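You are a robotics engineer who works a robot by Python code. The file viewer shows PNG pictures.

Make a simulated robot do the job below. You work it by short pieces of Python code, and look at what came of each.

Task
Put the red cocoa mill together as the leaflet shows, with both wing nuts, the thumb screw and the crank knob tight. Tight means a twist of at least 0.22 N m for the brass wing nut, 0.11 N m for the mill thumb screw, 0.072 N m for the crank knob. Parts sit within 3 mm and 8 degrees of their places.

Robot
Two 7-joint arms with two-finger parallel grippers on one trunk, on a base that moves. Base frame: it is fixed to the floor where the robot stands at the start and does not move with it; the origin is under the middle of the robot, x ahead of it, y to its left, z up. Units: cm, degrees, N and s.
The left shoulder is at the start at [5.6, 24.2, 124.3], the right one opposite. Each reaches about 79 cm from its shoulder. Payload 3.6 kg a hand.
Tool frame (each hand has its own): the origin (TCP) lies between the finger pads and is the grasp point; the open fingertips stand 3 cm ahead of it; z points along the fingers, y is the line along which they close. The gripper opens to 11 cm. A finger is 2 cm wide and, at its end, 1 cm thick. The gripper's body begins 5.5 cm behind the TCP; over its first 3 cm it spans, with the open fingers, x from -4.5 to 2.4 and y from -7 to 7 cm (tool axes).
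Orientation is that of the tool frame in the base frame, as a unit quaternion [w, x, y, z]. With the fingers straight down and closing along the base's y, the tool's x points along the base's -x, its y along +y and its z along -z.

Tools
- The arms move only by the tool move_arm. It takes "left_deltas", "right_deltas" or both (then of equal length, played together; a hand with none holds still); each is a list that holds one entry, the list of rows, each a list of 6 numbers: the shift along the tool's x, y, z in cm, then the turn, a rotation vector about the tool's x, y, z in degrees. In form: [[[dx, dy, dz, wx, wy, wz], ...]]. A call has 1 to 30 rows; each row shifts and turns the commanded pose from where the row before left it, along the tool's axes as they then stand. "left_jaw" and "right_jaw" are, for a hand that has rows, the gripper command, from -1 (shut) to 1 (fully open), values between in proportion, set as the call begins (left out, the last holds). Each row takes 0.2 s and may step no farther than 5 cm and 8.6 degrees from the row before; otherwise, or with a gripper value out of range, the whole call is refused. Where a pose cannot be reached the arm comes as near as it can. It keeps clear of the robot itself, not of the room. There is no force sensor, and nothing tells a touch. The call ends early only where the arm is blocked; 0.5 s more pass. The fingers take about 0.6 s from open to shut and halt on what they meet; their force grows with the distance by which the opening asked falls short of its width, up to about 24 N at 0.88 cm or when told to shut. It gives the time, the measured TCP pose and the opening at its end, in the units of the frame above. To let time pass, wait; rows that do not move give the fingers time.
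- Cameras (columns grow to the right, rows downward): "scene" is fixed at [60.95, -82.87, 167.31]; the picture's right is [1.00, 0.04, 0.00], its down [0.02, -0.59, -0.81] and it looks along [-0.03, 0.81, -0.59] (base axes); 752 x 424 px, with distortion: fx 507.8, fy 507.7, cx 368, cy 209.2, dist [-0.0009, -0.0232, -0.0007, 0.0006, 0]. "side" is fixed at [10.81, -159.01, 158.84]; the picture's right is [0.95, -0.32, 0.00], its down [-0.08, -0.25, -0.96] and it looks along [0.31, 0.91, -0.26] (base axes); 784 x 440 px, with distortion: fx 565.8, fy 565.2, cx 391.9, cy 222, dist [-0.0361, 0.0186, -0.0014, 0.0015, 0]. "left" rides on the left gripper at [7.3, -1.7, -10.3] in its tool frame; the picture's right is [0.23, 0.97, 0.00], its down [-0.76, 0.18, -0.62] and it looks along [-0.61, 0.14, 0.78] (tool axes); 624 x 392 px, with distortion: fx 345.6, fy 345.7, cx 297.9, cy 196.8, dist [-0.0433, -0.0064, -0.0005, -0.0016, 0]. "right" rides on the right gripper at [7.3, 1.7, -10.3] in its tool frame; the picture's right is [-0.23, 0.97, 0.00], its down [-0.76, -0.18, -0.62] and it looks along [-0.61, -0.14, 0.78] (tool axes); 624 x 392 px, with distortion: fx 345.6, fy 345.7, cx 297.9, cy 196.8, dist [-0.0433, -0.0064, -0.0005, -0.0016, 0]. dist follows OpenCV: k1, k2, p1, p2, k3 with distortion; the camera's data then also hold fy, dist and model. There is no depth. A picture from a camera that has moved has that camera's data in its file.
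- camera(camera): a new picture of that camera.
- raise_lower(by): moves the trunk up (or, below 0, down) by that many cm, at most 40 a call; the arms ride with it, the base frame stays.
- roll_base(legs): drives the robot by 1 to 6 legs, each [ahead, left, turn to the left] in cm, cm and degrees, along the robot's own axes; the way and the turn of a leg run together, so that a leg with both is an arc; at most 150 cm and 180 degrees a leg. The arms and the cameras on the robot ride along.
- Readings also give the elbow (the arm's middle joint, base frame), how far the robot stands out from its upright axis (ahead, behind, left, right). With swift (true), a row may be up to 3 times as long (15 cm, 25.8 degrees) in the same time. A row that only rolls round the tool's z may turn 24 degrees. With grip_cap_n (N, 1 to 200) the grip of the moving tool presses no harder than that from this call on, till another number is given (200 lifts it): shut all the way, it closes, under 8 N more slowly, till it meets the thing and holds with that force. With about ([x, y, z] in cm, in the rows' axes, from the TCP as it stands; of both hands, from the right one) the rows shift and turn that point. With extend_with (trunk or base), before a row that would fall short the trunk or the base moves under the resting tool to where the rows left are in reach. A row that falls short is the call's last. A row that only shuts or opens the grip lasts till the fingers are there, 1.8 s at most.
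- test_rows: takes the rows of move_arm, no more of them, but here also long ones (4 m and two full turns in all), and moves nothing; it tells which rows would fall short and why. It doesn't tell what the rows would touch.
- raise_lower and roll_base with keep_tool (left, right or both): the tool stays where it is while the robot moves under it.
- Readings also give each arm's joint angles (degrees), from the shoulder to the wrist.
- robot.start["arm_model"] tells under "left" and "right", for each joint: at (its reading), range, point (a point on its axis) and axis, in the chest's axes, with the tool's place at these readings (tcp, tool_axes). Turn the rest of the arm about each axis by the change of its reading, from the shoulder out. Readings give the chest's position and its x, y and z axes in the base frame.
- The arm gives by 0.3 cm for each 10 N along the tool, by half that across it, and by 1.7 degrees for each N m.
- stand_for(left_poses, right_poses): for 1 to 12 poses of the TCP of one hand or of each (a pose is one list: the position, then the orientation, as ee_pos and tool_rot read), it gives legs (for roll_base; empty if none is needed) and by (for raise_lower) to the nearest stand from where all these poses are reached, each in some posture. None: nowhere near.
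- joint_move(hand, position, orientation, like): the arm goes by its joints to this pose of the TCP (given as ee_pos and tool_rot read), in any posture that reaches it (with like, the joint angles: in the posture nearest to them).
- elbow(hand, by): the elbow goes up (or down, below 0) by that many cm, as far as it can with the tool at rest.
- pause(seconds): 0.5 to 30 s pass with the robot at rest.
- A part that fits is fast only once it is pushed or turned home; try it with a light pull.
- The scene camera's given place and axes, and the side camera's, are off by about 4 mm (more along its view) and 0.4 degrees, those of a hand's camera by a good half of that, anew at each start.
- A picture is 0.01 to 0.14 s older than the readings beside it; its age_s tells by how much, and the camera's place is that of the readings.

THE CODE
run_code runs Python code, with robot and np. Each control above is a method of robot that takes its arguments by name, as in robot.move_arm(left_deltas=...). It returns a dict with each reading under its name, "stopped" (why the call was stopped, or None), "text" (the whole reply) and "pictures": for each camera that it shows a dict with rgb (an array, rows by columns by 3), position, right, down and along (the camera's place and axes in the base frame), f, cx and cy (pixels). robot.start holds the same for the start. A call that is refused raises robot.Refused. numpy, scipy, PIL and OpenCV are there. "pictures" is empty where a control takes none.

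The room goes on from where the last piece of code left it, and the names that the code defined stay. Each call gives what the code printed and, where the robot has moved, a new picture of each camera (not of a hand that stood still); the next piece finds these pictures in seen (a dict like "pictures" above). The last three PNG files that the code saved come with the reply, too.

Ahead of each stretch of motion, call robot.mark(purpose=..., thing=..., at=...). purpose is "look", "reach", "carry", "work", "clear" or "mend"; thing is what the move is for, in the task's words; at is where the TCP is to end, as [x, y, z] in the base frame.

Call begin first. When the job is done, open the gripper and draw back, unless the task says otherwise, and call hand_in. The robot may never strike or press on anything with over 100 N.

Request:
begin()

```text
The code runs in /workdir/runs/start0.
clock: 0.0
left_ee_pos: [33.5, 9.53, 137.34]
left_tool_rot: [0.0, -0.001, 1.0, 0.0]
left_gripper_width: 11.01
left_joint angles: [143.2, 26.2, -87.8, 94.8, -95.4, 136.5, -154.6]
left_elbow: [25.15, 35.09, 145.7]
right_ee_pos: [30.27, -17.53, 141.29]
right_tool_rot: [0.0, -0.001, 1.0, 0.0]
right_gripper_width: 11.0
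right_joint angles: [153.7, 37.4, -92.7, 96.9, -99.8, 150.8, -172.2]
right_elbow: [19.8, -40.83, 146.6]
trunk travel left (down, up): [-35.8, 40.5]
robot x, y, heading: [0.16, 0.19, -0.1]
stands out: [39.0, 27.0, 41.5, 47.4]
chest position: [3.67, -0.02, 124.51]
chest axes: [[0.9949, 0.0, -0.1011], [0.0, 1.0, 0.0], [0.1011, 0.0, 0.9949]]
at 0 s; pictures: scene, right, left, side
```

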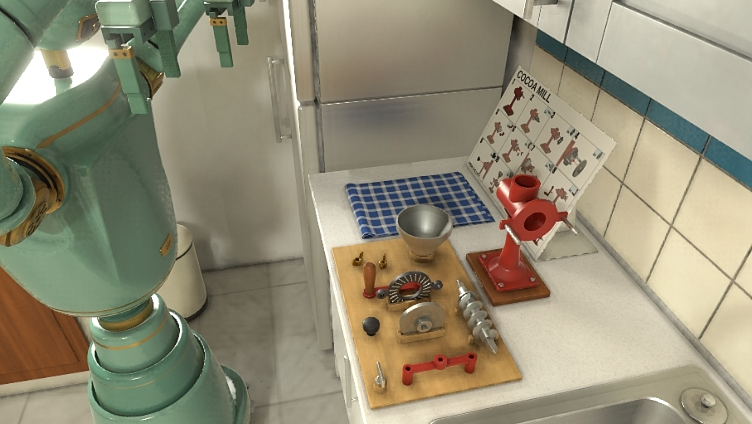

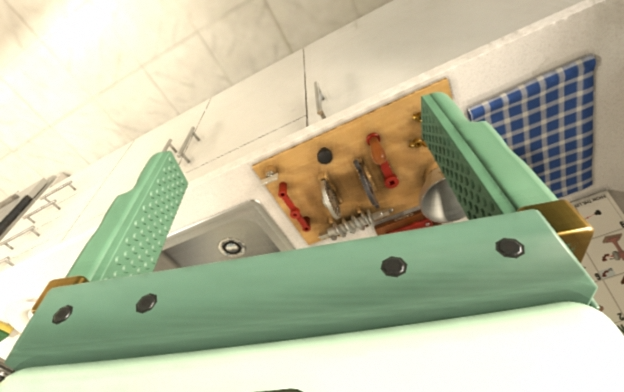

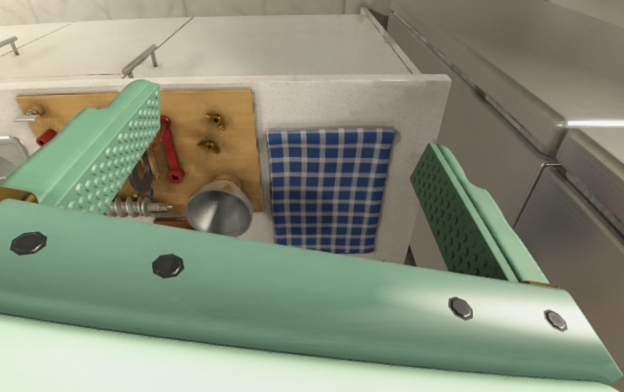

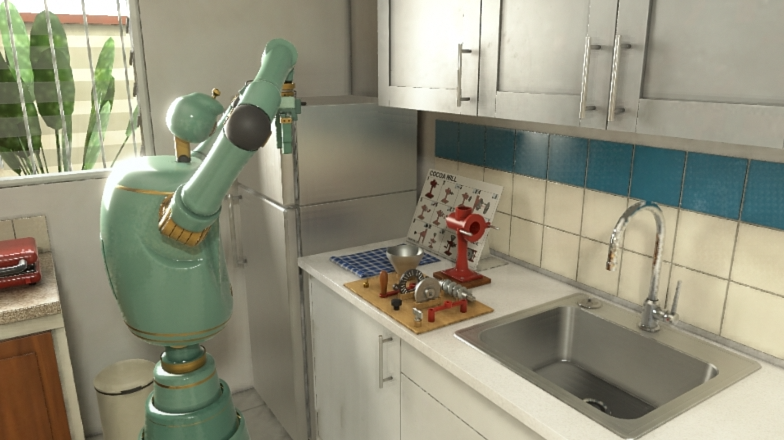

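```python
import cv2, json, os
from PIL import Image
S=robot.start
print(S.keys())
for k,v in S.items():
    if k not in('pictures','text'): print(k, v)
for k,p in S['pictures'].items():
    print(k,{a:(b if a!='rgb' else b.shape) for a,b in p.items()})
def crop(img,box,s,name):
    im=Image.fromarray(np.asarray(img).astype(np.uint8)).crop(box)
    im=im.resize((int(im.width*s),int(im.height*s)),Image.BICUBIC); im.save(name)
crop(S['pictures']['scene']['rgb'],(450,55,630,270),5,'a.png')
crop(S['pictures']['scene']['rgb'],(320,160,580,420),4,'b.png')
crop(S['pictures']['side']['rgb'],(320,160,520,345),5,'c.png')
print(os.getcwd(), os.listdir('.'))
```

```text
dict_keys(['stopped', 'text', 'clock', 'left_ee_pos', 'left_tool_rot', 'left_gripper_width', 'left_joint angles', 'left_elbow', 'right_ee_pos', 'right_tool_rot', 'right_gripper_width', 'right_joint angles', 'right_elbow', 'trunk travel left (down, up)', 'robot x, y, heading', 'stands out', 'chest position', 'chest axes', 'pictures', 'arm_model'])
stopped None
clock 0.0
left_ee_pos [33.5, 9.53, 137.34]
left_tool_rot [0.0, -0.001, 1.0, 0.0]
left_gripper_width 11.01
left_joint angles [143.2, 26.2, -87.8, 94.8, -95.4, 136.5, -154.6]
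left_elbow [25.15, 35.09, 145.7]
right_ee_pos [30.27, -17.53, 141.29]
right_tool_rot [0.0, -0.001, 1.0, 0.0]
right_gripper_width 11.0
right_joint angles [153.7, 37.4, -92.7, 96.9, -99.8, 150.8, -172.2]
right_elbow [19.8, -40.83, 146.6]
trunk travel left (down, up) [-35.8, 40.5]
robot x, y, heading [0.16, 0.19, -0.1]
stands out [39.0, 27.0, 41.5, 47.4]
chest position [3.67, -0.02, 124.51]
chest axes [[0.9949, 0.0, -0.1011], [0.0, 1.0, 0.0], [0.1011, 0.0, 0.9949]]
arm_model {'left': {'at': [143.15, 26.19, -87.77, 94.81, -95.41, 136.53, -154.56], 'range': [[-66.0, 170.0], [-23.0, 147.0], [-147.0, 147.0], [2.0, 144.0], [-164.0, 164.0], [-164.0, 164.0], [-172.0, 172.0]], 'point': [[1.95, 17.37, 0.02], [1.95, 24.18, 0.02], [6.98, 28.31, 6.74], [19.41, 35.33, 23.53], [22.75, 27.82, 28.61], [26.42, 9.59, 34.78], [26.97, 9.59, 29.3]], 'axis': [[0.0, -1.0, 0.0], [-0.8005, 0.0, 0.5994], [-0.5378, -0.4413, -0.7183], [0.8102, -0.035, -0.5851], [-0.1872, 0.9305, -0.3148], [0.3192, 0.7826, 0.5345], [-0.1004, 0.0005, 0.9949]], 'slides': [False, False, False, False, False, False, False], 'tcp': [28.33, 9.58, 15.87], 'tool_axes': [[-0.9949, -0.001, -0.1004], [-0.0009, 1.0, -0.0006], [0.1004, -0.0005, -0.9949]]}, 'right': {'at': [153.67, 37.42, -92.66, 96.94, -99.78, 150.77, -172.18], 'range': [[-66.0, 170.0], [-23.0, 147.0], [-147.0, 147.0], [2.0, 144.0], [-164.0, 164.0], [-164.0, 164.0], [-172.0, 172.0]], 'point': [[1.95, -17.36, 0.02], [1.95, -24.17, 0.02], [5.24, -29.85, 6.69], [13.83, -40.81, 23.76], [17.41, -34.35, 30.01], [22.62, -17.49, 38.5], [23.17, -17.49, 33.03]], 'axis': [[0.0, -1.0, 0.0], [0.8965, 0.0, -0.4431], [0.3519, -0.6076, 0.712], [-0.883, 0.0369, 0.468], [0.2658, 0.861, 0.4336], [-0.0673, 0.8581, -0.5091], [0.1006, 0.0005, -0.9949]], 'slides': [False, False, False, False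, False, False, False], 'tcp': [24.53, -17.48, 19.59], 'tool_axes': [[-0.9949, -0.0004, -0.1006], [-0.0005, 1.0, 0.0004], [0.1006, 0.0005, -0.9949]]}}
scene {'position': array([ 60.95, -82.87, 167.31]), 'right': array([0.9994, 0.035 , 0.    ]), 'down': array([ 0.0207, -0.5903, -0.8069]), 'along': array([-0.0283,  0.8064, -0.5906]), 'f': 507.8, 'cx': 368.0, 'cy': 209.2, 'fy': 507.7, 'dist': array([-0.0009, -0.0232, -0.0007,  0.0006,  0.    ]), 'model': 'radial', 'age_s': 0.107, 'rgb': (424, 752, 3)}
right {'position': array([ 22.83, -15.8 , 151.7 ]), 'right': array([0.227 , 0.9739, 0.0021]), 'down': array([ 0.762 , -0.1789,  0.6223]), 'along': array([ 0.6065, -0.1397, -0.7827]), 'f': 345.6, 'cx': 297.9, 'cy': 196.8, 'fy': 345.7, 'dist': array([-0.0433, -0.0064, -0.0005, -0.0016,  0.    ]), 'model': 'radial', 'age_s': 0.104, 'rgb': (392, 624, 3)}
left {'position': array([ 26.21,   7.9 , 147.59]), 'right': array([-2.272e-01,  9.738e-01, -5.000e-04]), 'down': array([0.7629, 0.1782, 0.6214]), 'along': array([ 0.6052,  0.1408, -0.7835]), 'f': 345.6, 'cx': 297.9, 'cy': 196.8, 'fy': 345.7, 'dist': array([-0.0433, -0.0064, -0.0005, -0.0016,  0.    ]), 'model': 'radial', 'age_s': 0.103, 'rgb': (392, 624, 3)}
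side {'position': array([  10.81, -159.01,  158.84]), 'right': array([ 0.9468, -0.3218,  0.    ]), 'down': array([-0.0848, -0.2496, -0.9646]), 'along': array([ 0.3104,  0.9133, -0.2636]), 'f': 565.8, 'cx': 391.9, 'cy': 222.0, 'fy': 565.2, 'dist': array([-0.0361,  0.0186, -0.0014,  0.0015,  0.    ]), 'model': 'radial', 'age_s': 0.107, 'rgb': (440, 784, 3)}
/workdir/runs/start0 ['now.json', '.link', '.new', 'a.png', '.mark', 'c.png', '.shown', 'printed.txt', 'pics', 'b.png']
at 0 s; pictures: a.png, b.png, c.png
```

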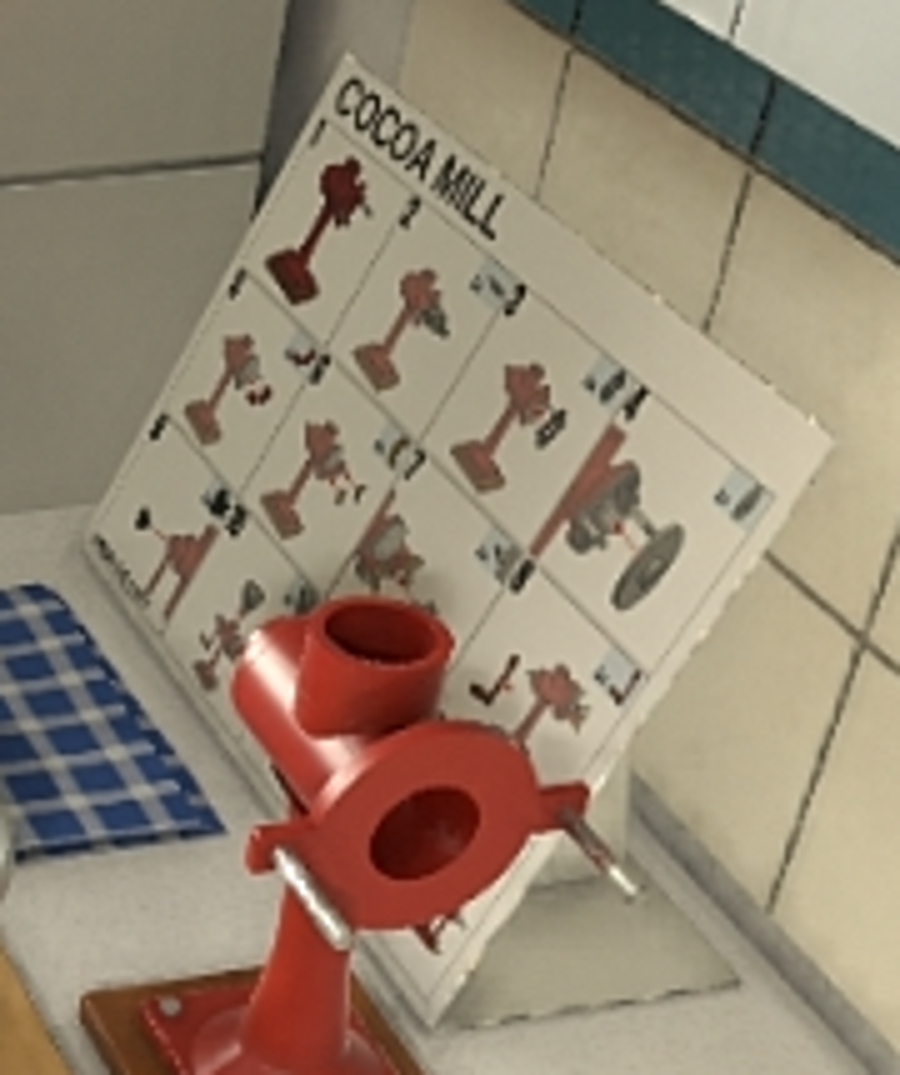

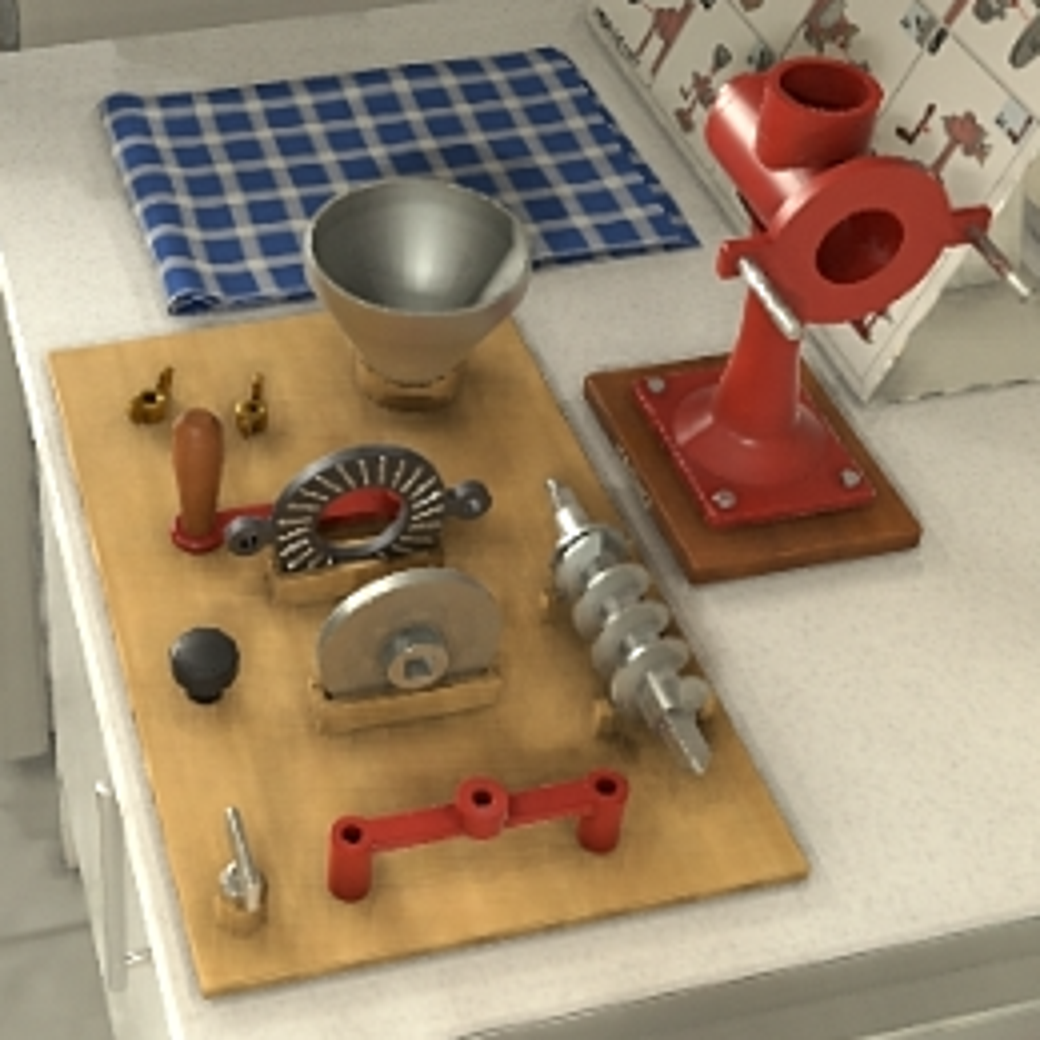

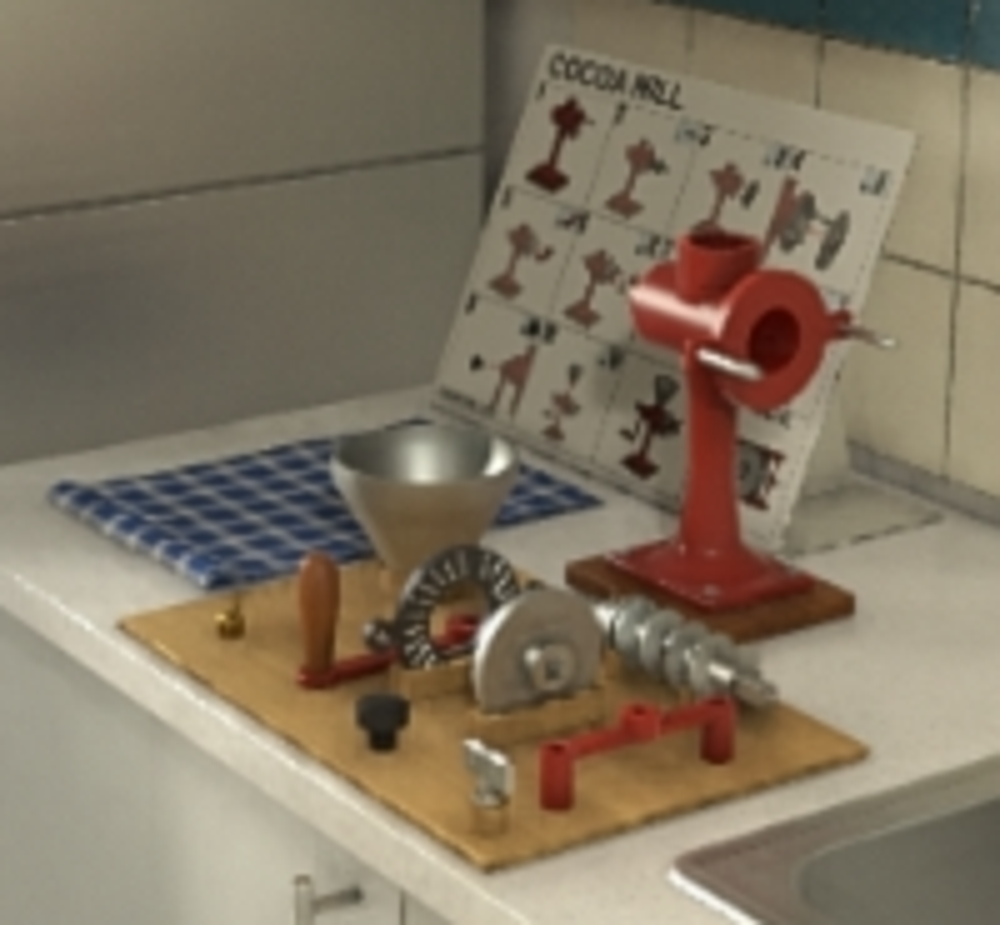

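```python
from scipy.spatial.transform import Rotation as Rot
from scipy.optimize import least_squares
np.set_printoptions(precision=2,suppress=True,linewidth=160)
def camK(p): return np.array([[p['f'],0,p['cx']],[0,p['fy'],p['cy']],[0,0,1.]])
def camR(p):
    M=np.array([p['right'],p['down'],p['along']],float)
    U,_,Vt=np.linalg.svd(M); return U@Vt
def proj(p,X):
    X=np.atleast_2d(np.array(X,float)); Y=(X-p['position'])@camR(p).T
    x=Y[:,0]/Y[:,2]; y=Y[:,1]/Y[:,2]; k1,k2,p1,p2,k3=p['dist']; r2=x*x+y*y
    d=1+k1*r2+k2*r2*r2+k3*r2**3
    xd=x*d+2*p1*x*y+p2*(r2+2*x*x); yd=y*d+p1*(r2+2*y*y)+2*p2*x*y
    return np.c_[p['f']*xd+p['cx'],p['fy']*yd+p['cy']]
def ray(p,uv):
    q=cv2.undistortPoints(np.array(uv,float).reshape(-1,1,2),camK(p),np.array(p['dist'],float)).reshape(-1,2)
    d=np.c_[q,np.ones(len(q))]@camR(p); d/=np.linalg.norm(d,axis=1)[:,None]
    return d[0] if np.ndim(uv)==1 else d
def onz(p,uv,z):
    d=ray(p,uv); return p['position']+d*((z-p['position'][2])/d[...,2])[...,None] if np.ndim(uv)>1 else p['position']+d*(z-p['position'][2])/d[2]
def onplane(p,uv,P0,n):
    d=ray(p,uv); n=np.array(n,float); t=((np.array(P0)-p['position'])@n)/(d@n)
    return p['position']+d*(t[...,None] if np.ndim(t) else t)
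def tri(obs):
    A=np.zeros((3,3));b=np.zeros(3)
    for p,uv in obs:
        d=ray(p,uv); M=np.eye(3)-np.outer(d,d); A+=M; b+=M@p['position']
    X=np.linalg.solve(A,b)
    return X,[np.round(proj(p,X)[0]-uv,1) for p,uv in obs]
P0=S['pictures']; sc=P0['scene']; sd=P0['side']
def B(u,v): return np.array([320+u/4-.5,160+v/4-.5])
def A_(u,v): return np.array([450+u/5-.5,55+v/5-.5])
def C(u,v): return np.array([320+u/5-.5,160+v/5-.5])
pts={'board_nl':(B(205,993),C(485,868)),'board_nr':(B(808,873),C(868,748)),'board_fl':(B(50,353),C(120,625)),
'leaf_tl':(A_(348,52),C(548,45)),'leaf_tr':(A_(833,440),C(915,133)),'leaf_br':(A_(435,1028),C(778,553)),'leaf_bl':(A_(80,545),C(425,410)),
'stud1 tip':(A_(343,942),C(757,372)),'stud2 tip':(A_(633,892),C(893,342)),'stud1 root':(A_(280,855),C(702,355)),'stud2 root':(A_(567,818),C(842,325)),'bore':(A_(425,833),C(775,338)),'top':(A_(386,632),C(720,240)),
'knob':(B(204,655),C(383,703)),'handle top':(B(198,415),C(318,555)),'bridge1':(B(350,832),C(557,748)),'bridge2':(B(607,786),C(718,703)),'bridgeC':(B(482,797),C(640,710)),'funnel':(B(418,245),C(425,452)),'hub':(B(418,665),C(553,670)),'augtip':(B(700,768),C(773,692))}
for k,(a,b) in pts.items():
    print(k,*tri([(sc,a),(sd,b)]))
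```

```text
board_nl [ 59.61 -35.51  92.85] [array([-0.7, -0.6]), array([0.5, 0.2])]
board_nr [ 85.06 -29.31  93.3 ] [array([-0.7, -0.4]), array([0.4, 0.1])]
board_fl [49.89  3.62 92.94] [array([0.3, 0.3]), array([-0.2, -0.2])]
leaf_tl [ 94.82  43.41 120.85] [array([0.4, 0.4]), array([-0.3, -0.2])]
leaf_tr [104.77   3.45 120.89] [array([-0.1, -0. ]), array([0., 0.])]
leaf_br [94.48  0.59 93.48] [array([-0.3, -0.1]), array([0.2, 0. ])]
leaf_bl [84.43 42.41 92.29] [array([0.3, 0.3]), array([-0.3, -0.2])]
stud1 tip [ 84.1  -15.64 111.65] [array([-0.3, -0.2]), array([0.2, 0.1])]
stud2 tip [ 94.74 -12.66 111.71] [array([-0.3, -0.1]), array([0.2, 0. ])]
stud1 root [ 82.94 -10.58 111.41] [array([-0.2, -0.2]), array([0.1, 0.1])]
stud2 root [ 93.53  -8.49 111.78] [array([-0.5, -0.3]), array([0.3, 0.1])]
bore [ 88.28  -9.57 111.73] [array([-0., -0.]), array([0., 0.])]
top [ 87.16  -3.91 116.66] [array([-0.2, -0.2]), array([0.2, 0.1])]
knob [ 59.16 -20.63  96.09] [array([-0.4, -0.3]), array([0.3, 0.1])]
handle top [ 58.59 -10.46 101.45] [array([-0.1, -0.1]), array([0.1, 0. ])]
bridge1 [ 65.54 -30.4   96.6 ] [array([-0.1, -0.1]), array([0.1, 0. ])]
bridge2 [ 76.41 -27.63  96.55] [array([-0.5, -0.3]), array([0.3, 0.1])]
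bridgeC [ 70.97 -29.12  97.51] [array([-0.4, -0.3]), array([0.2, 0.1])]
funnel [ 69.62   1.43 102.94] [array([-0.2, -0.2]), array([0.2, 0.1])]
hub [ 68.74 -22.06  97.39] [array([-0.1, -0.1]), array([0.1, 0. ])]
augtip [ 80.62 -26.11  96.02] [array([-0.7, -0.4]), array([0.4, 0.1])]
at 0 s; pictures: none, as the robot has not moved
```

```python
def grab(cam,n=1):
    ims=[]
    for i in range(n):
        r=robot.camera(camera=cam); p=r['pictures'][cam]; ims.append(p['rgb'].astype(np.float32))
    p=dict(p); p['rgb']=np.clip(np.mean(ims,0),0,255); p['std']=np.std(ims,0).mean(); return p
sc=grab('scene',6); sd=grab('side',6); print(sc['std'],sd['std'])
def rectify(p,O,ex,ey,W,H,s):
    xs,ys=np.meshgrid((np.arange(int(W*s))+.5)/s,(np.arange(int(H*s))+.5)/s)
    X=np.array(O)+xs[...,None]*np.array(ex)+ys[...,None]*np.array(ey)
    uv=proj(p,X.reshape(-1,3)).reshape(xs.shape+(2,)).astype(np.float32)
    return np.clip(cv2.remap(np.asarray(p['rgb'],np.float32),uv[...,0],uv[...,1],cv2.INTER_CUBIC),0,255).astype(np.uint8)
tl=np.array([94.82,43.41,120.85]);tr=np.array([104.77,3.45,120.89]);br=np.array([94.48,0.59,92.9])
ex=(tr-tl)/np.linalg.norm(tr-tl); ey=(br-tr); ey-=ex*(ey@ex); ey/=np.linalg.norm(ey)
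print(ex,ey)
Image.fromarray(rectify(sc,tl-ex-ey,ex,ey,44,32,28)).save('a.png')
Image.fromarray(rectify(sd,tl-ex-ey,ex,ey,44,32,28)).save('b.png')
crop(sc['rgb'],(335,235,535,415),6,'c.png')
```

```text
0.68024117 0.6581703
[ 0.24 -0.97  0.  ] [-0.35 -0.09 -0.93]
at 0 s; pictures: a.png, b.png, c.png
```

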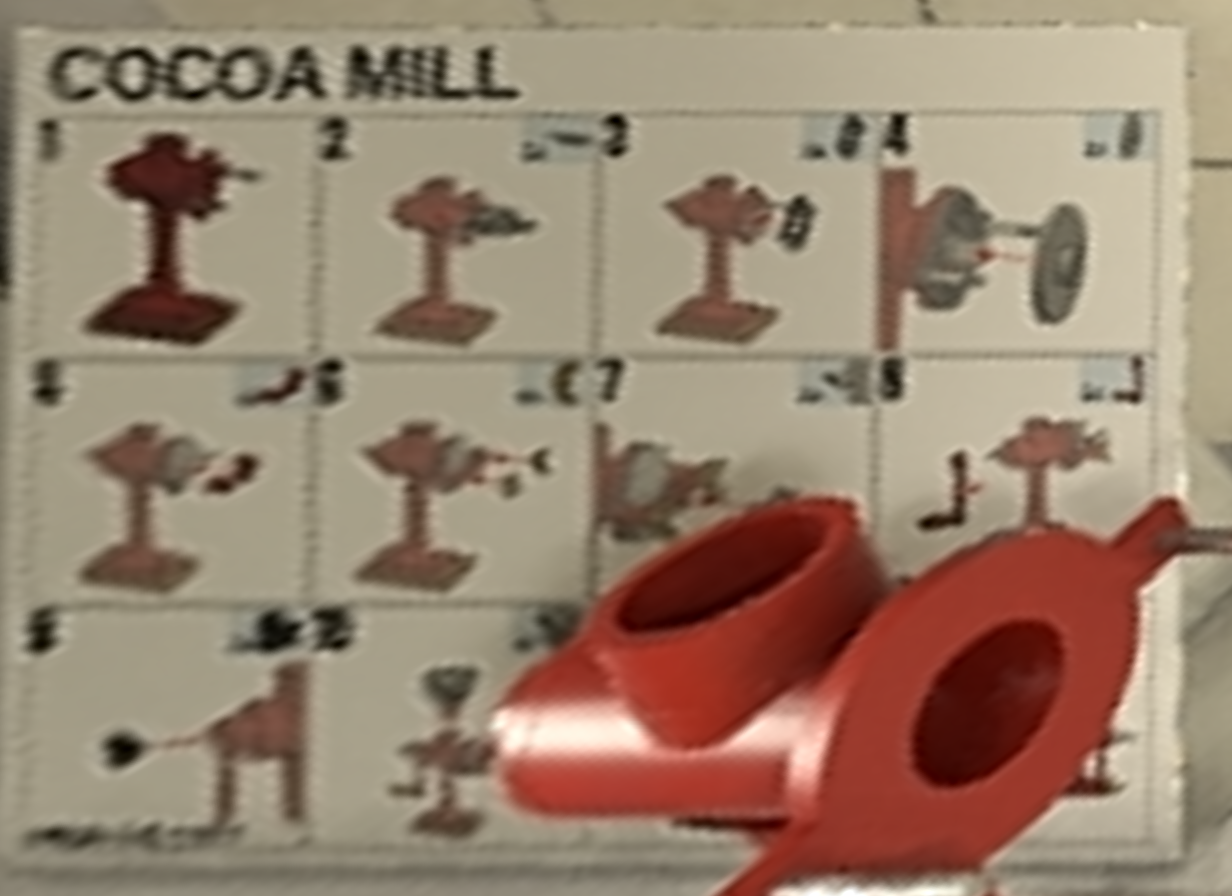

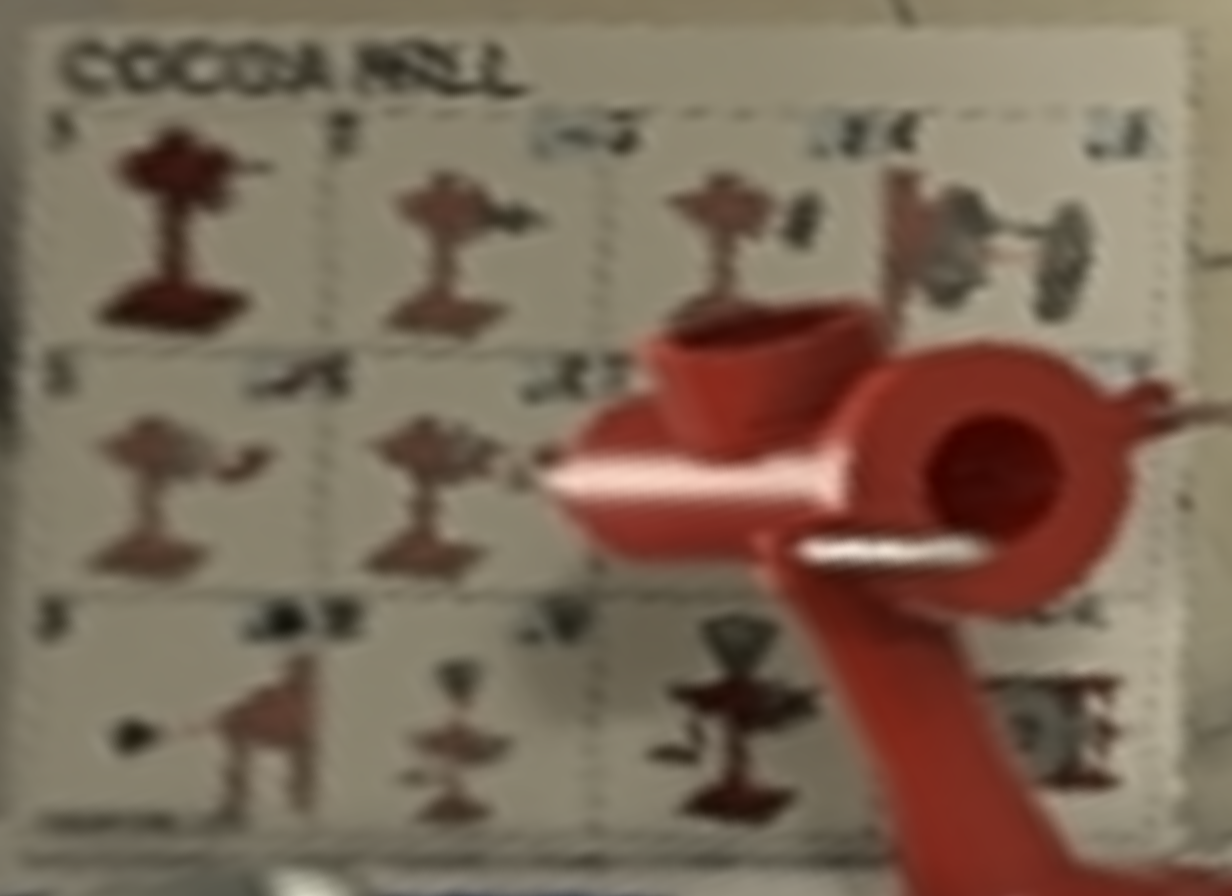

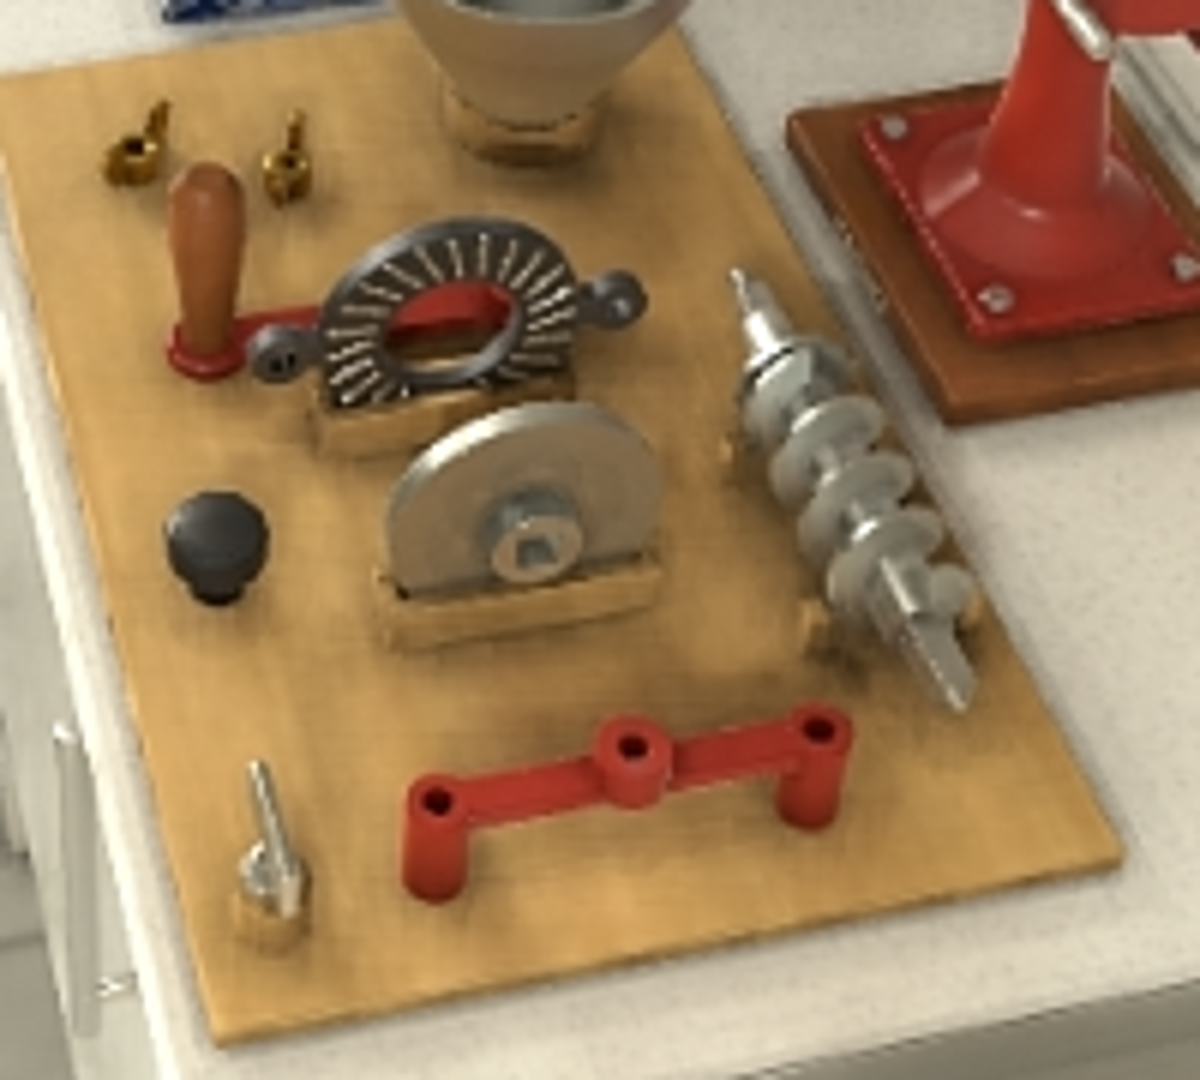

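```python
TH=np.radians(13.8)
U=np.array([np.cos(TH),np.sin(TH),0]);V=np.array([-np.sin(TH),np.cos(TH),0]);Z=np.array([0,0,1.])
RC=np.c_[U,V,Z]
def c2b(x): return np.array(x,float)@RC.T
def b2c(x): return np.array(x,float)@RC
for k,(a,b) in pts.items(): print(k,b2c(tri([(sc,a),(sd,b)])[0]))
crop(sc['rgb'],(0,0,752,424),2,'a.png')
crop(sd['rgb'],(0,0,784,440),2,'b.png')
```

```text
board_nl [ 49.42 -48.71  92.85]
board_nr [ 75.61 -48.76  93.3 ]
board_fl [49.32 -8.38 92.94]
leaf_tl [102.44  19.54 120.85]
leaf_tr [102.57 -21.65 120.89]
leaf_br [ 91.9  -21.96  93.48]
leaf_bl [92.11 21.05 92.29]
stud1 tip [ 77.94 -35.25 111.65]
stud2 tip [ 88.99 -34.89 111.71]
stud1 root [ 78.02 -30.06 111.41]
stud2 root [ 88.81 -30.55 111.78]
bore [ 83.45 -30.35 111.73]
top [ 83.71 -24.59 116.66]
knob [ 52.53 -34.15  96.09]
handle top [ 54.4  -24.14 101.45]
bridge1 [ 56.39 -45.16  96.6 ]
bridge2 [ 67.62 -45.06  96.55]
bridgeC [ 61.97 -45.21  97.51]
funnel [ 67.95 -15.22 102.94]
hub [ 61.5  -37.82  97.39]
augtip [ 72.06 -44.59  96.02]
at 0 s; pictures: a.png, b.png
```

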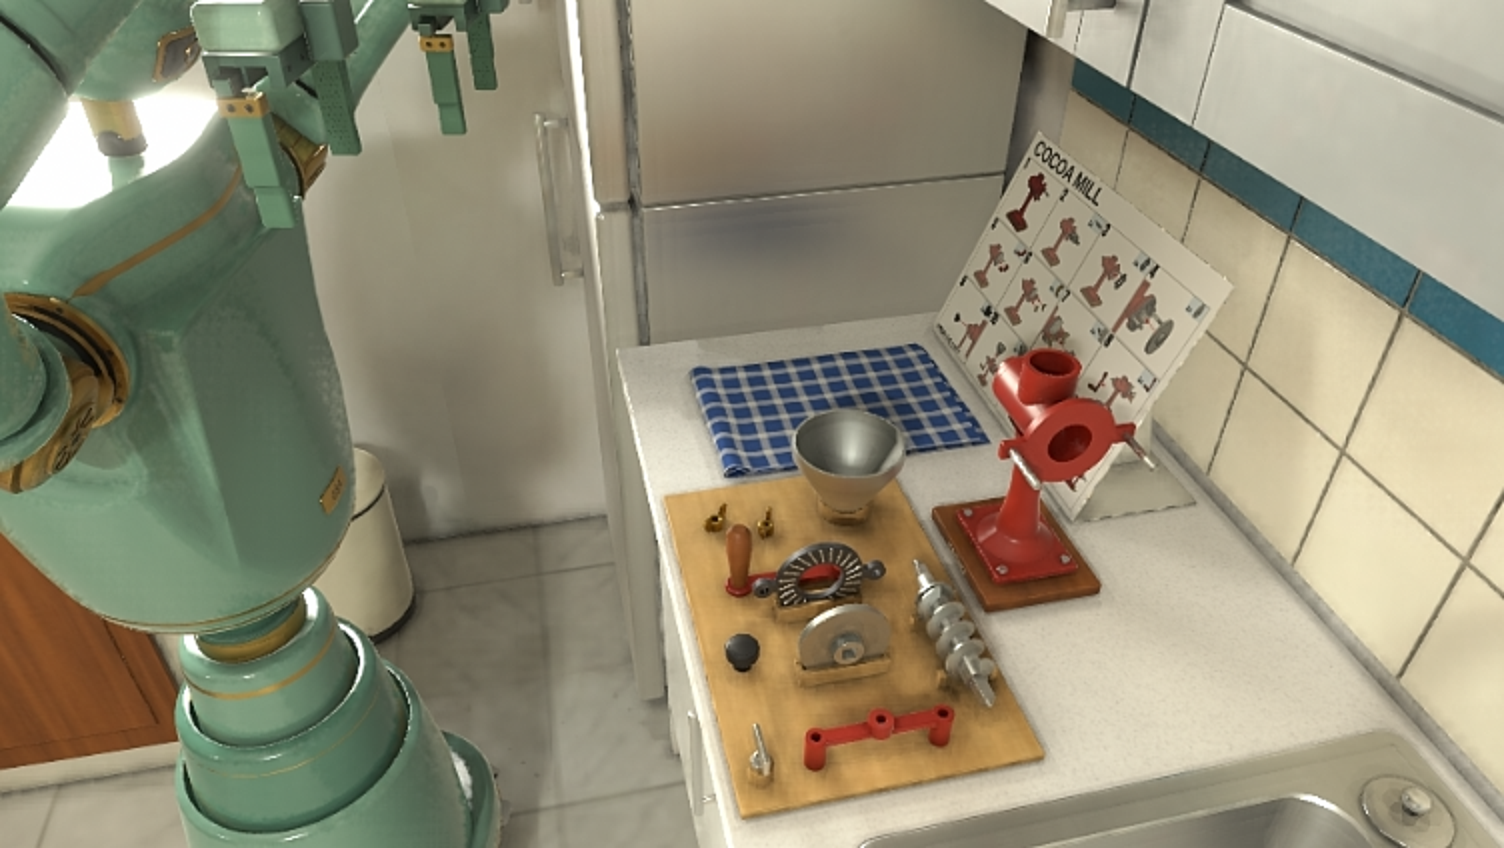

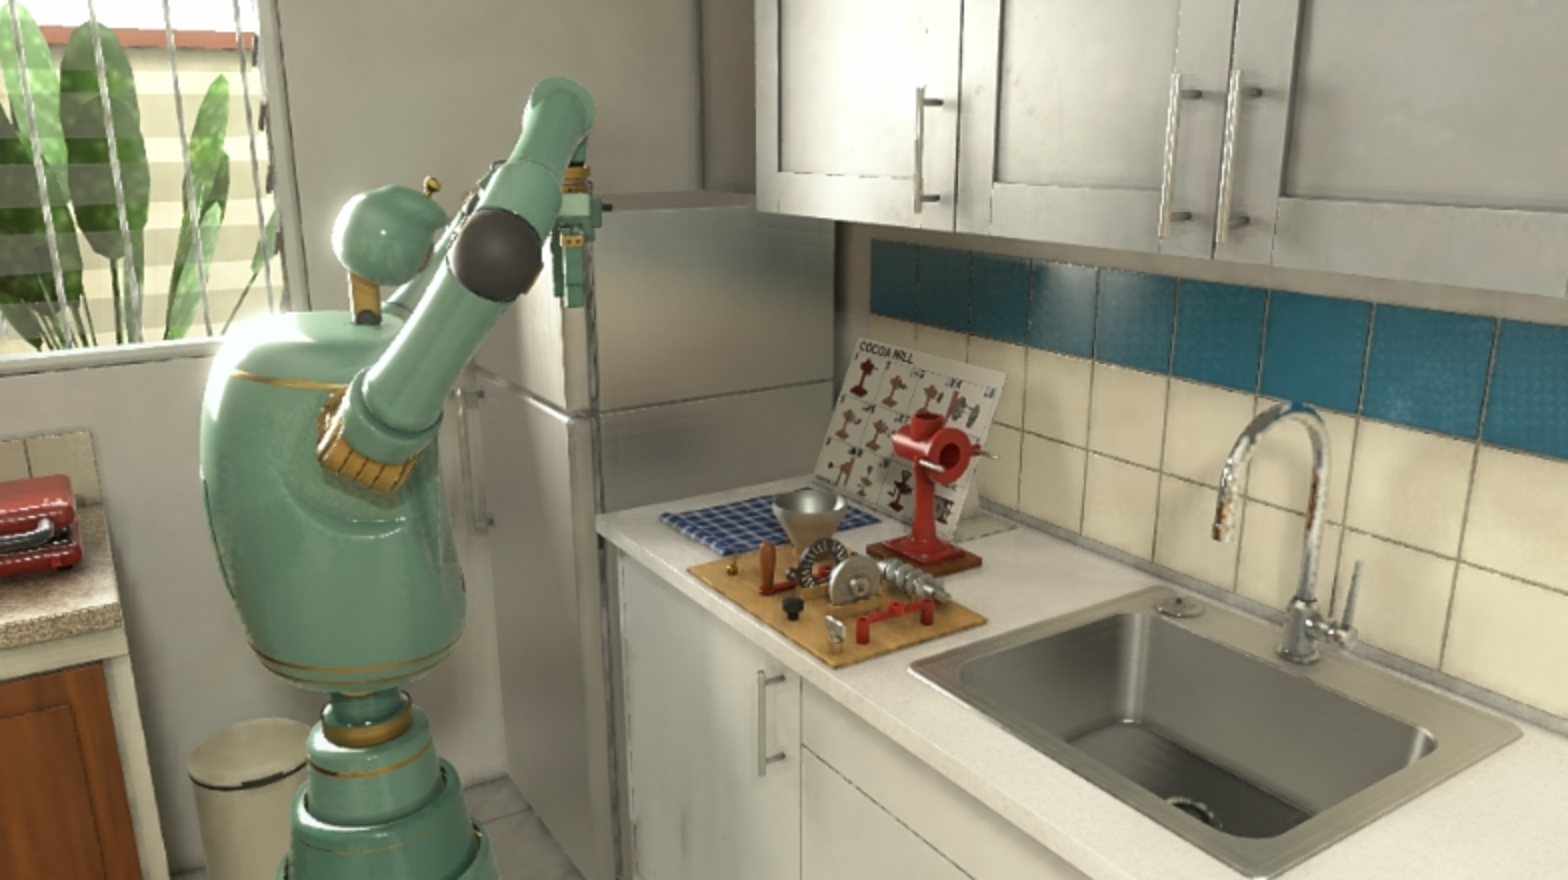

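```python
h=lambda u,v:np.array([u/2-.5,v/2-.5])
print('handle bottom',b2c(tri([(sc,h(1055,37)),(sd,h(917,212))])[0]))
print('counter corner',b2c(tri([(sc,h(618,350)),(sd,h(597,516))])[0]))
print('sink corner',b2c(tri([(sc,h(862,845)),(sd,h(910,667))])[0]))
print('tile corner',b2c(tri([(sc,h(1072,88)),(sd,h(871,314))])[0]))
print('plug',b2c(tri([(sc,h(1412,800)),(sd,h(1179,600))])[0]))
for nm,uv in dict(tapbase=h(1297,655),sinkr=h(1520,735),sinkfr=h(1262,878)).items(): print(nm,b2c(onz(sd,uv,92.5)))
tb=onz(sd,h(1297,655),92.5)
for nm,uv in dict(top=h(1295,403),spout=h(1222,540),lever=h(1358,562)).items(): print(nm,b2c(onplane(sd,uv,tb,V)))
for uu in (73,75,77):
  print(uu,[b2c(onplane(sd,uv,c2b([uu,0,0]),U)) for uv in (h(757,210),h(1213,258),h(1560,295))],[b2c(onplane(sc,uv,c2b([uu,0,0]),U)) for uv in (h(990,3),h(1500,352))])
def Rq(q): return Rot.from_quat([q[1],q[2],q[3],q[0]]).as_matrix()
def qR(R):
    q=Rot.from_matrix(R).as_quat(); return [float(q[3]),float(q[0]),float(q[1]),float(q[2])]
def frame(z,x):
    z=np.array(z,float);z/=np.linalg.norm(z);x=np.array(x,float);x-=z*(x@z);x/=np.linalg.norm(x);return np.c_[x,np.cross(z,x),z]
def pose(pc,Rc): return [float(a) for a in c2b(pc)]+qR(RC@Rc)
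Fv=frame([0,1,0],[0,0,1]); Fd=frame([0,0,-1],[-1,0,0]); Bv=frame([0,-1,0],[0,0,1])
r=robot.stand_for(right_poses=[pose([89,-37,111.6],Fv),pose([78,-37,111.6],Fv),pose([83.4,-48,111.6],Fv),pose([52,-12,96],frame([0,0,-1],[0,1,0]))]); print(r)
r=robot.stand_for(left_poses=[pose([83.4,-12,111.6],Bv),pose([83.4,-5,111.6],Bv)]); print(r)
r=robot.stand_for(left_poses=[pose([83.4,-12,111.6],Bv),pose([83.4,-5,111.6],Bv)],right_poses=[pose([89,-37,111.6],Fv),pose([83.4,-48,111.6],Fv)]); print(r)
```

```text
handle bottom [ 72.95 -33.66 148.75]
counter corner [47.54 23.03 93.17]
sink corner [ 58.37 -52.89  92.3 ]
tile corner [108.14  23.48 124.61]
plug [103.16 -59.32  93.63]
tapbase [103.42 -78.45  92.5 ]
sinkr [ 106.07 -105.27   92.5 ]
sinkfr [  58.23 -105.16   92.5 ]
top [ 95.87 -78.45 127.84]
spout [ 84.49 -78.45 112.51]
lever [114.97 -78.45 103.27]
73 [array([ 73.  ,   8.93, 146.87]), array([ 73.  , -81.88, 146.78]), array([  73.  , -114.89,  146.76])] [array([ 73.  , -23.5 , 148.28]), array([ 73.  , -70.25, 147.57])]
75 [array([ 75.  ,  12.23, 146.63]), array([ 75.  , -80.38, 146.54]), array([  75.  , -114.05,  146.52])] [array([ 75.  , -19.24, 147.15]), array([ 75.  , -68.77, 146.39])]
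77 [array([ 77.  ,  15.53, 146.4 ]), array([ 77.  , -78.89, 146.3 ]), array([  77.  , -113.21,  146.28])] [array([ 77.  , -14.98, 146.02]), array([ 77.  , -67.3 , 145.22])]
{'stopped': None, 'text': 'legs: [[30.0, -22.5, 0.0], [0.0, 0.0, 30.0]]\nby: -10.0', 'legs': [[30.0, -22.5, 0.0], [0.0, 0.0, 30.0]], 'by': -10.0, 'pictures': {}}
{'stopped': None, 'text': 'legs: [[22.5, 0.0, 0.0]]\nby: -10.0', 'legs': [[22.5, 0.0, 0.0]], 'by': -10.0, 'pictures': {}}
{'stopped': None, 'text': 'legs: [[30.0, -30.0, 0.0], [0.0, 0.0, 15.0]]\nby: -20.0', 'legs': [[30.0, -30.0, 0.0], [0.0, 0.0, 15.0]], 'by': -20.0, 'pictures': {}}
at 0 s; pictures: scene, side
```

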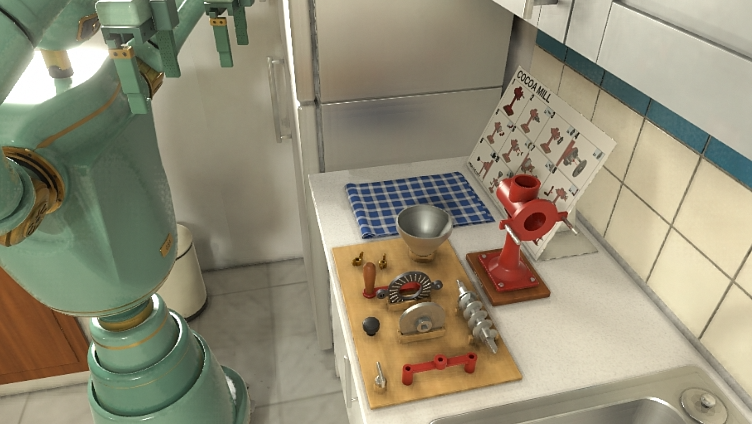

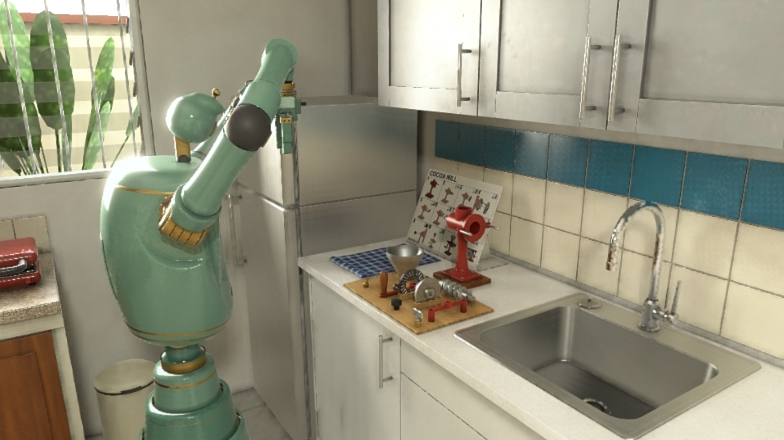

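```python
AM=S['arm_model']
def fk_chest(hand,q):
    m=AM[hand]; R=np.eye(3); t=np.zeros(3); P=[];Ax=[]
    for i in range(7):
        a=np.array(m['axis'][i]); a=a/np.linalg.norm(a); p=np.array(m['point'][i])
        P.append(R@p+t); Ax.append(R@a)
        Ri=Rot.from_rotvec(a*np.radians(q[i]-m['at'][i])).as_matrix()
        t=R@(p-Ri@p)+t; R=R@Ri
    return R@np.array(m['tcp'])+t, R@np.array(m['tool_axes']).T, np.array(P), np.array(Ax)
def fk(hand,q,st):
    C=np.array(st['chest axes']).T; o=np.array(st['chest position'])
    p,R,P,Ax=fk_chest(hand,q); return C@p+o,C@R,P@C.T+o,Ax@C.T
for hd in('left','right'):
    p,R,P,Ax=fk(hd,S[hd+'_joint angles'],S); print(p,S[hd+'_ee_pos'],P[3],S[hd+'_elbow'])
    print(fk_chest(hd,[0]*7))
def delta(p0,R0,p1,R1): return [float(a) for a in np.r_[R0.T@(np.array(p1)-p0),np.degrees(Rot.from_matrix(R0.T@R1).as_rotvec())]]
p0=np.array(S['right_ee_pos']);R0=Rq(S['right_tool_rot'])
for x in (80,85,90,95,100,105):
  for z in (111,):
    r=robot.test_rows(right_deltas=[[delta(p0,R0,[x,-24,z],frame([1,0,0],[0,0,1]))]]); print(x,z,r['text'])
```

```text
[ 33.47   9.57 137.45] [33.5, 9.53, 137.34] [ 25.34  35.32 145.97] [25.15, 35.09, 145.7]
(array([  2.  ,  24.17, -78.99]), array([[-1., -0.,  0.],
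       [-0.,  1., -0.],
       [-0., -0., -1.]]), array([[  1.95,  17.37,   0.02],
       [  1.95,  24.18,   0.02],
       [  1.96,  24.18,  -9.34],
       [  4.89,  24.18, -31.18],
       [  1.98,  24.18, -40.39],
       [  1.99,  24.18, -59.98],
       [  1.99,  24.18, -65.49]]), array([[ 0.  , -1.  ,  0.  ],
       [ 1.  ,  0.  ,  0.  ],
       [-0.  ,  0.  ,  1.  ],
       [ 0.  , -1.  ,  0.  ],
       [-0.  ,  0.  ,  1.  ],
       [ 0.  , -0.87,  0.5 ],
       [-0.  ,  0.  ,  1.  ]]))
[ 30.06 -17.5  141.53] [30.27, -17.53, 141.29] [ 19.82 -40.82 146.76] [19.8, -40.83, 146.6]
(array([  2.  , -24.15, -78.99]), array([[-1., -0.,  0.],
       [-0.,  1.,  0.],
       [-0.,  0., -1.]]), array([[  1.95, -17.36,   0.02],
       [  1.95, -24.17,   0.02],
       [  1.96, -24.16,  -9.34],
       [  4.88, -24.16, -31.17],
       [  1.97, -24.16, -40.4 ],
       [  1.98, -24.16, -59.98],
       [  1.99, -24.15, -65.48]]), array([[ 0.  , -1.  ,  0.  ],
       [-1.  ,  0.  , -0.  ],
       [ 0.  ,  0.  , -1.  ],
       [ 0.  , -1.  , -0.  ],
       [ 0.  ,  0.  , -1.  ],
       [ 0.  , -0.87, -0.5 ],
       [ 0.  ,  0.  , -1.  ]]))
80 111 right hand would fall short: row 1 (row 1: joint 7 at its end (1 is at the shoulder); short by 58.1 cm and 179.0 degrees; another posture of the arm reaches the last pose; with extend_with the robot looks for a place from which the rows are in reach)
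85 111 right hand would fall short: row 1 (row 1: joint 7 at its end (1 is at the shoulder); short by 62.4 cm and 179.0 degrees; the last pose is in reach with the trunk moved by -15.0 cm; with extend_with the robot looks for a place from which the rows are in reach)
90 111 right hand would fall short: row 1 (row 1: joint 7 at its end (1 is at the shoulder); short by 66.7 cm and 179.0 degrees; the last pose is in reach with the trunk moved by -15.0 cm; with extend_with the robot looks for a place from which the rows are in reach)
95 111 right hand would fall short: row 1 (row 1: joint 7 at its end (1 is at the shoulder); short by 71.3 cm and 179.0 degrees; the last pose is in reach with the trunk moved by -35.0 cm; with extend_with the robot looks for a place from which the rows are in reach)
100 111 right hand would fall short: row 1 (row 1: joint 7 at its end (1 is at the shoulder); short by 75.8 cm and 179.0 degrees; no clear posture reaches the last pose from here; it does with the base 10.0 cm ahead and 0.0 to the left and the trunk moved by -30.0; with extend_with the robot looks for a place from which the rows are in reach)
105 111 right hand would fall short: row 1 (row 1: joint 7 at its end (1 is at the shoulder); short by 80.3 cm and 179.0 degrees; no clear posture reaches the last pose from here; it does with the base 20.0 cm ahead and 0.0 to the left and the trunk moved by -15.0; with extend_with the robot looks for a place from which the rows are in reach)
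at 0 s; pictures: scene, side
```

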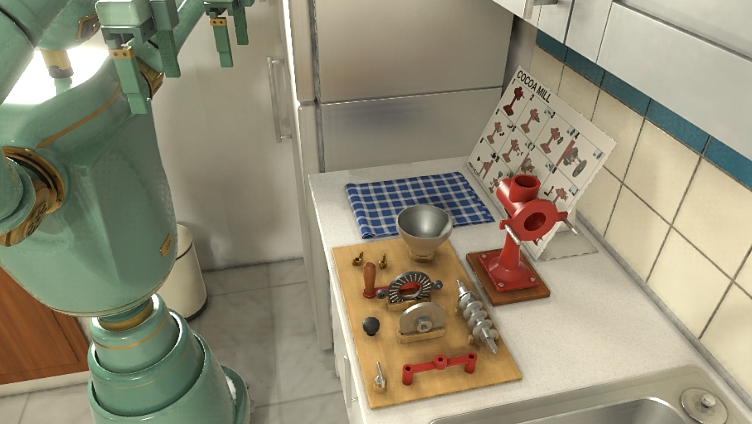

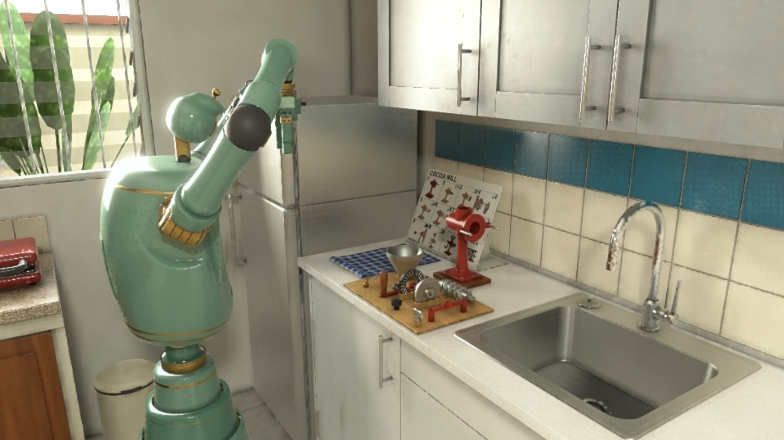

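```python
LOG=[]
def show(r):
    global ST
    ST=r
    print('stopped',r['stopped'],'clock',r['clock'])
    for hd in('left','right'):
        R=RC.T@Rq(r[hd+'_tool_rot'])
        print(hd,'tcp',b2c(r[hd+'_ee_pos']),'x',R[:,0],'z',R[:,2],'w',r[hd+'_gripper_width'],'q',r[hd+'_joint angles'],'elb',b2c(r[hd+'_elbow']))
robot.mark(purpose='reach',thing='auger',at=[float(a) for a in c2b([72,-43,97])])
r=robot.raise_lower(by=-15); show(r); print(r['text'])
```

```text
stopped None clock 2.4
left tcp [ 34.7    1.28 122.4 ] x [-0.97  0.24 -0.  ] z [ 0. -0. -1.] w 11.01 q [151.6, 28.1, -81.5, 102.7, -90.9, 136.0, -145.1] elb [ 37.27  27.99 130.87]
right tcp [ 24.97 -24.12 126.41] x [-0.97  0.24 -0.  ] z [ 0. -0. -1.] w 11.0 q [164.2, 40.0, -88.1, 103.8, -93.3, 150.2, -164.0] elb [ 12.37 -46.49 131.64]
clock: 2.4
left_ee_pos: [33.39, 9.52, 122.4]
left_tool_rot: [0.001, 0.0, 1.0, 0.0]
left_gripper_width: 11.01
left_joint angles: [151.6, 28.1, -81.5, 102.7, -90.9, 136.0, -145.1]
left_elbow: [29.52, 36.07, 130.87]
right_ee_pos: [30.0, -17.47, 126.41]
right_tool_rot: [0.001, -0.001, 1.0, 0.0]
right_gripper_width: 11.0
right_joint angles: [164.2, 40.0, -88.1, 103.8, -93.3, 150.2, -164.0]
right_elbow: [23.1, -42.2, 131.64]
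trunk travel left (down, up): [-20.8, 55.5]
robot x, y, heading: [0.15, 0.19, -0.1]
stands out: [39.2, 27.0, 42.6, 48.4]
chest position: [8.6, 0.0, 109.6]
chest axes: [[0.9709, 0.0, -0.2395], [0.0, 1.0, 0.0001], [0.2395, -0.0001, 0.9709]]
at 2 s; pictures: scene, right, left, side
```

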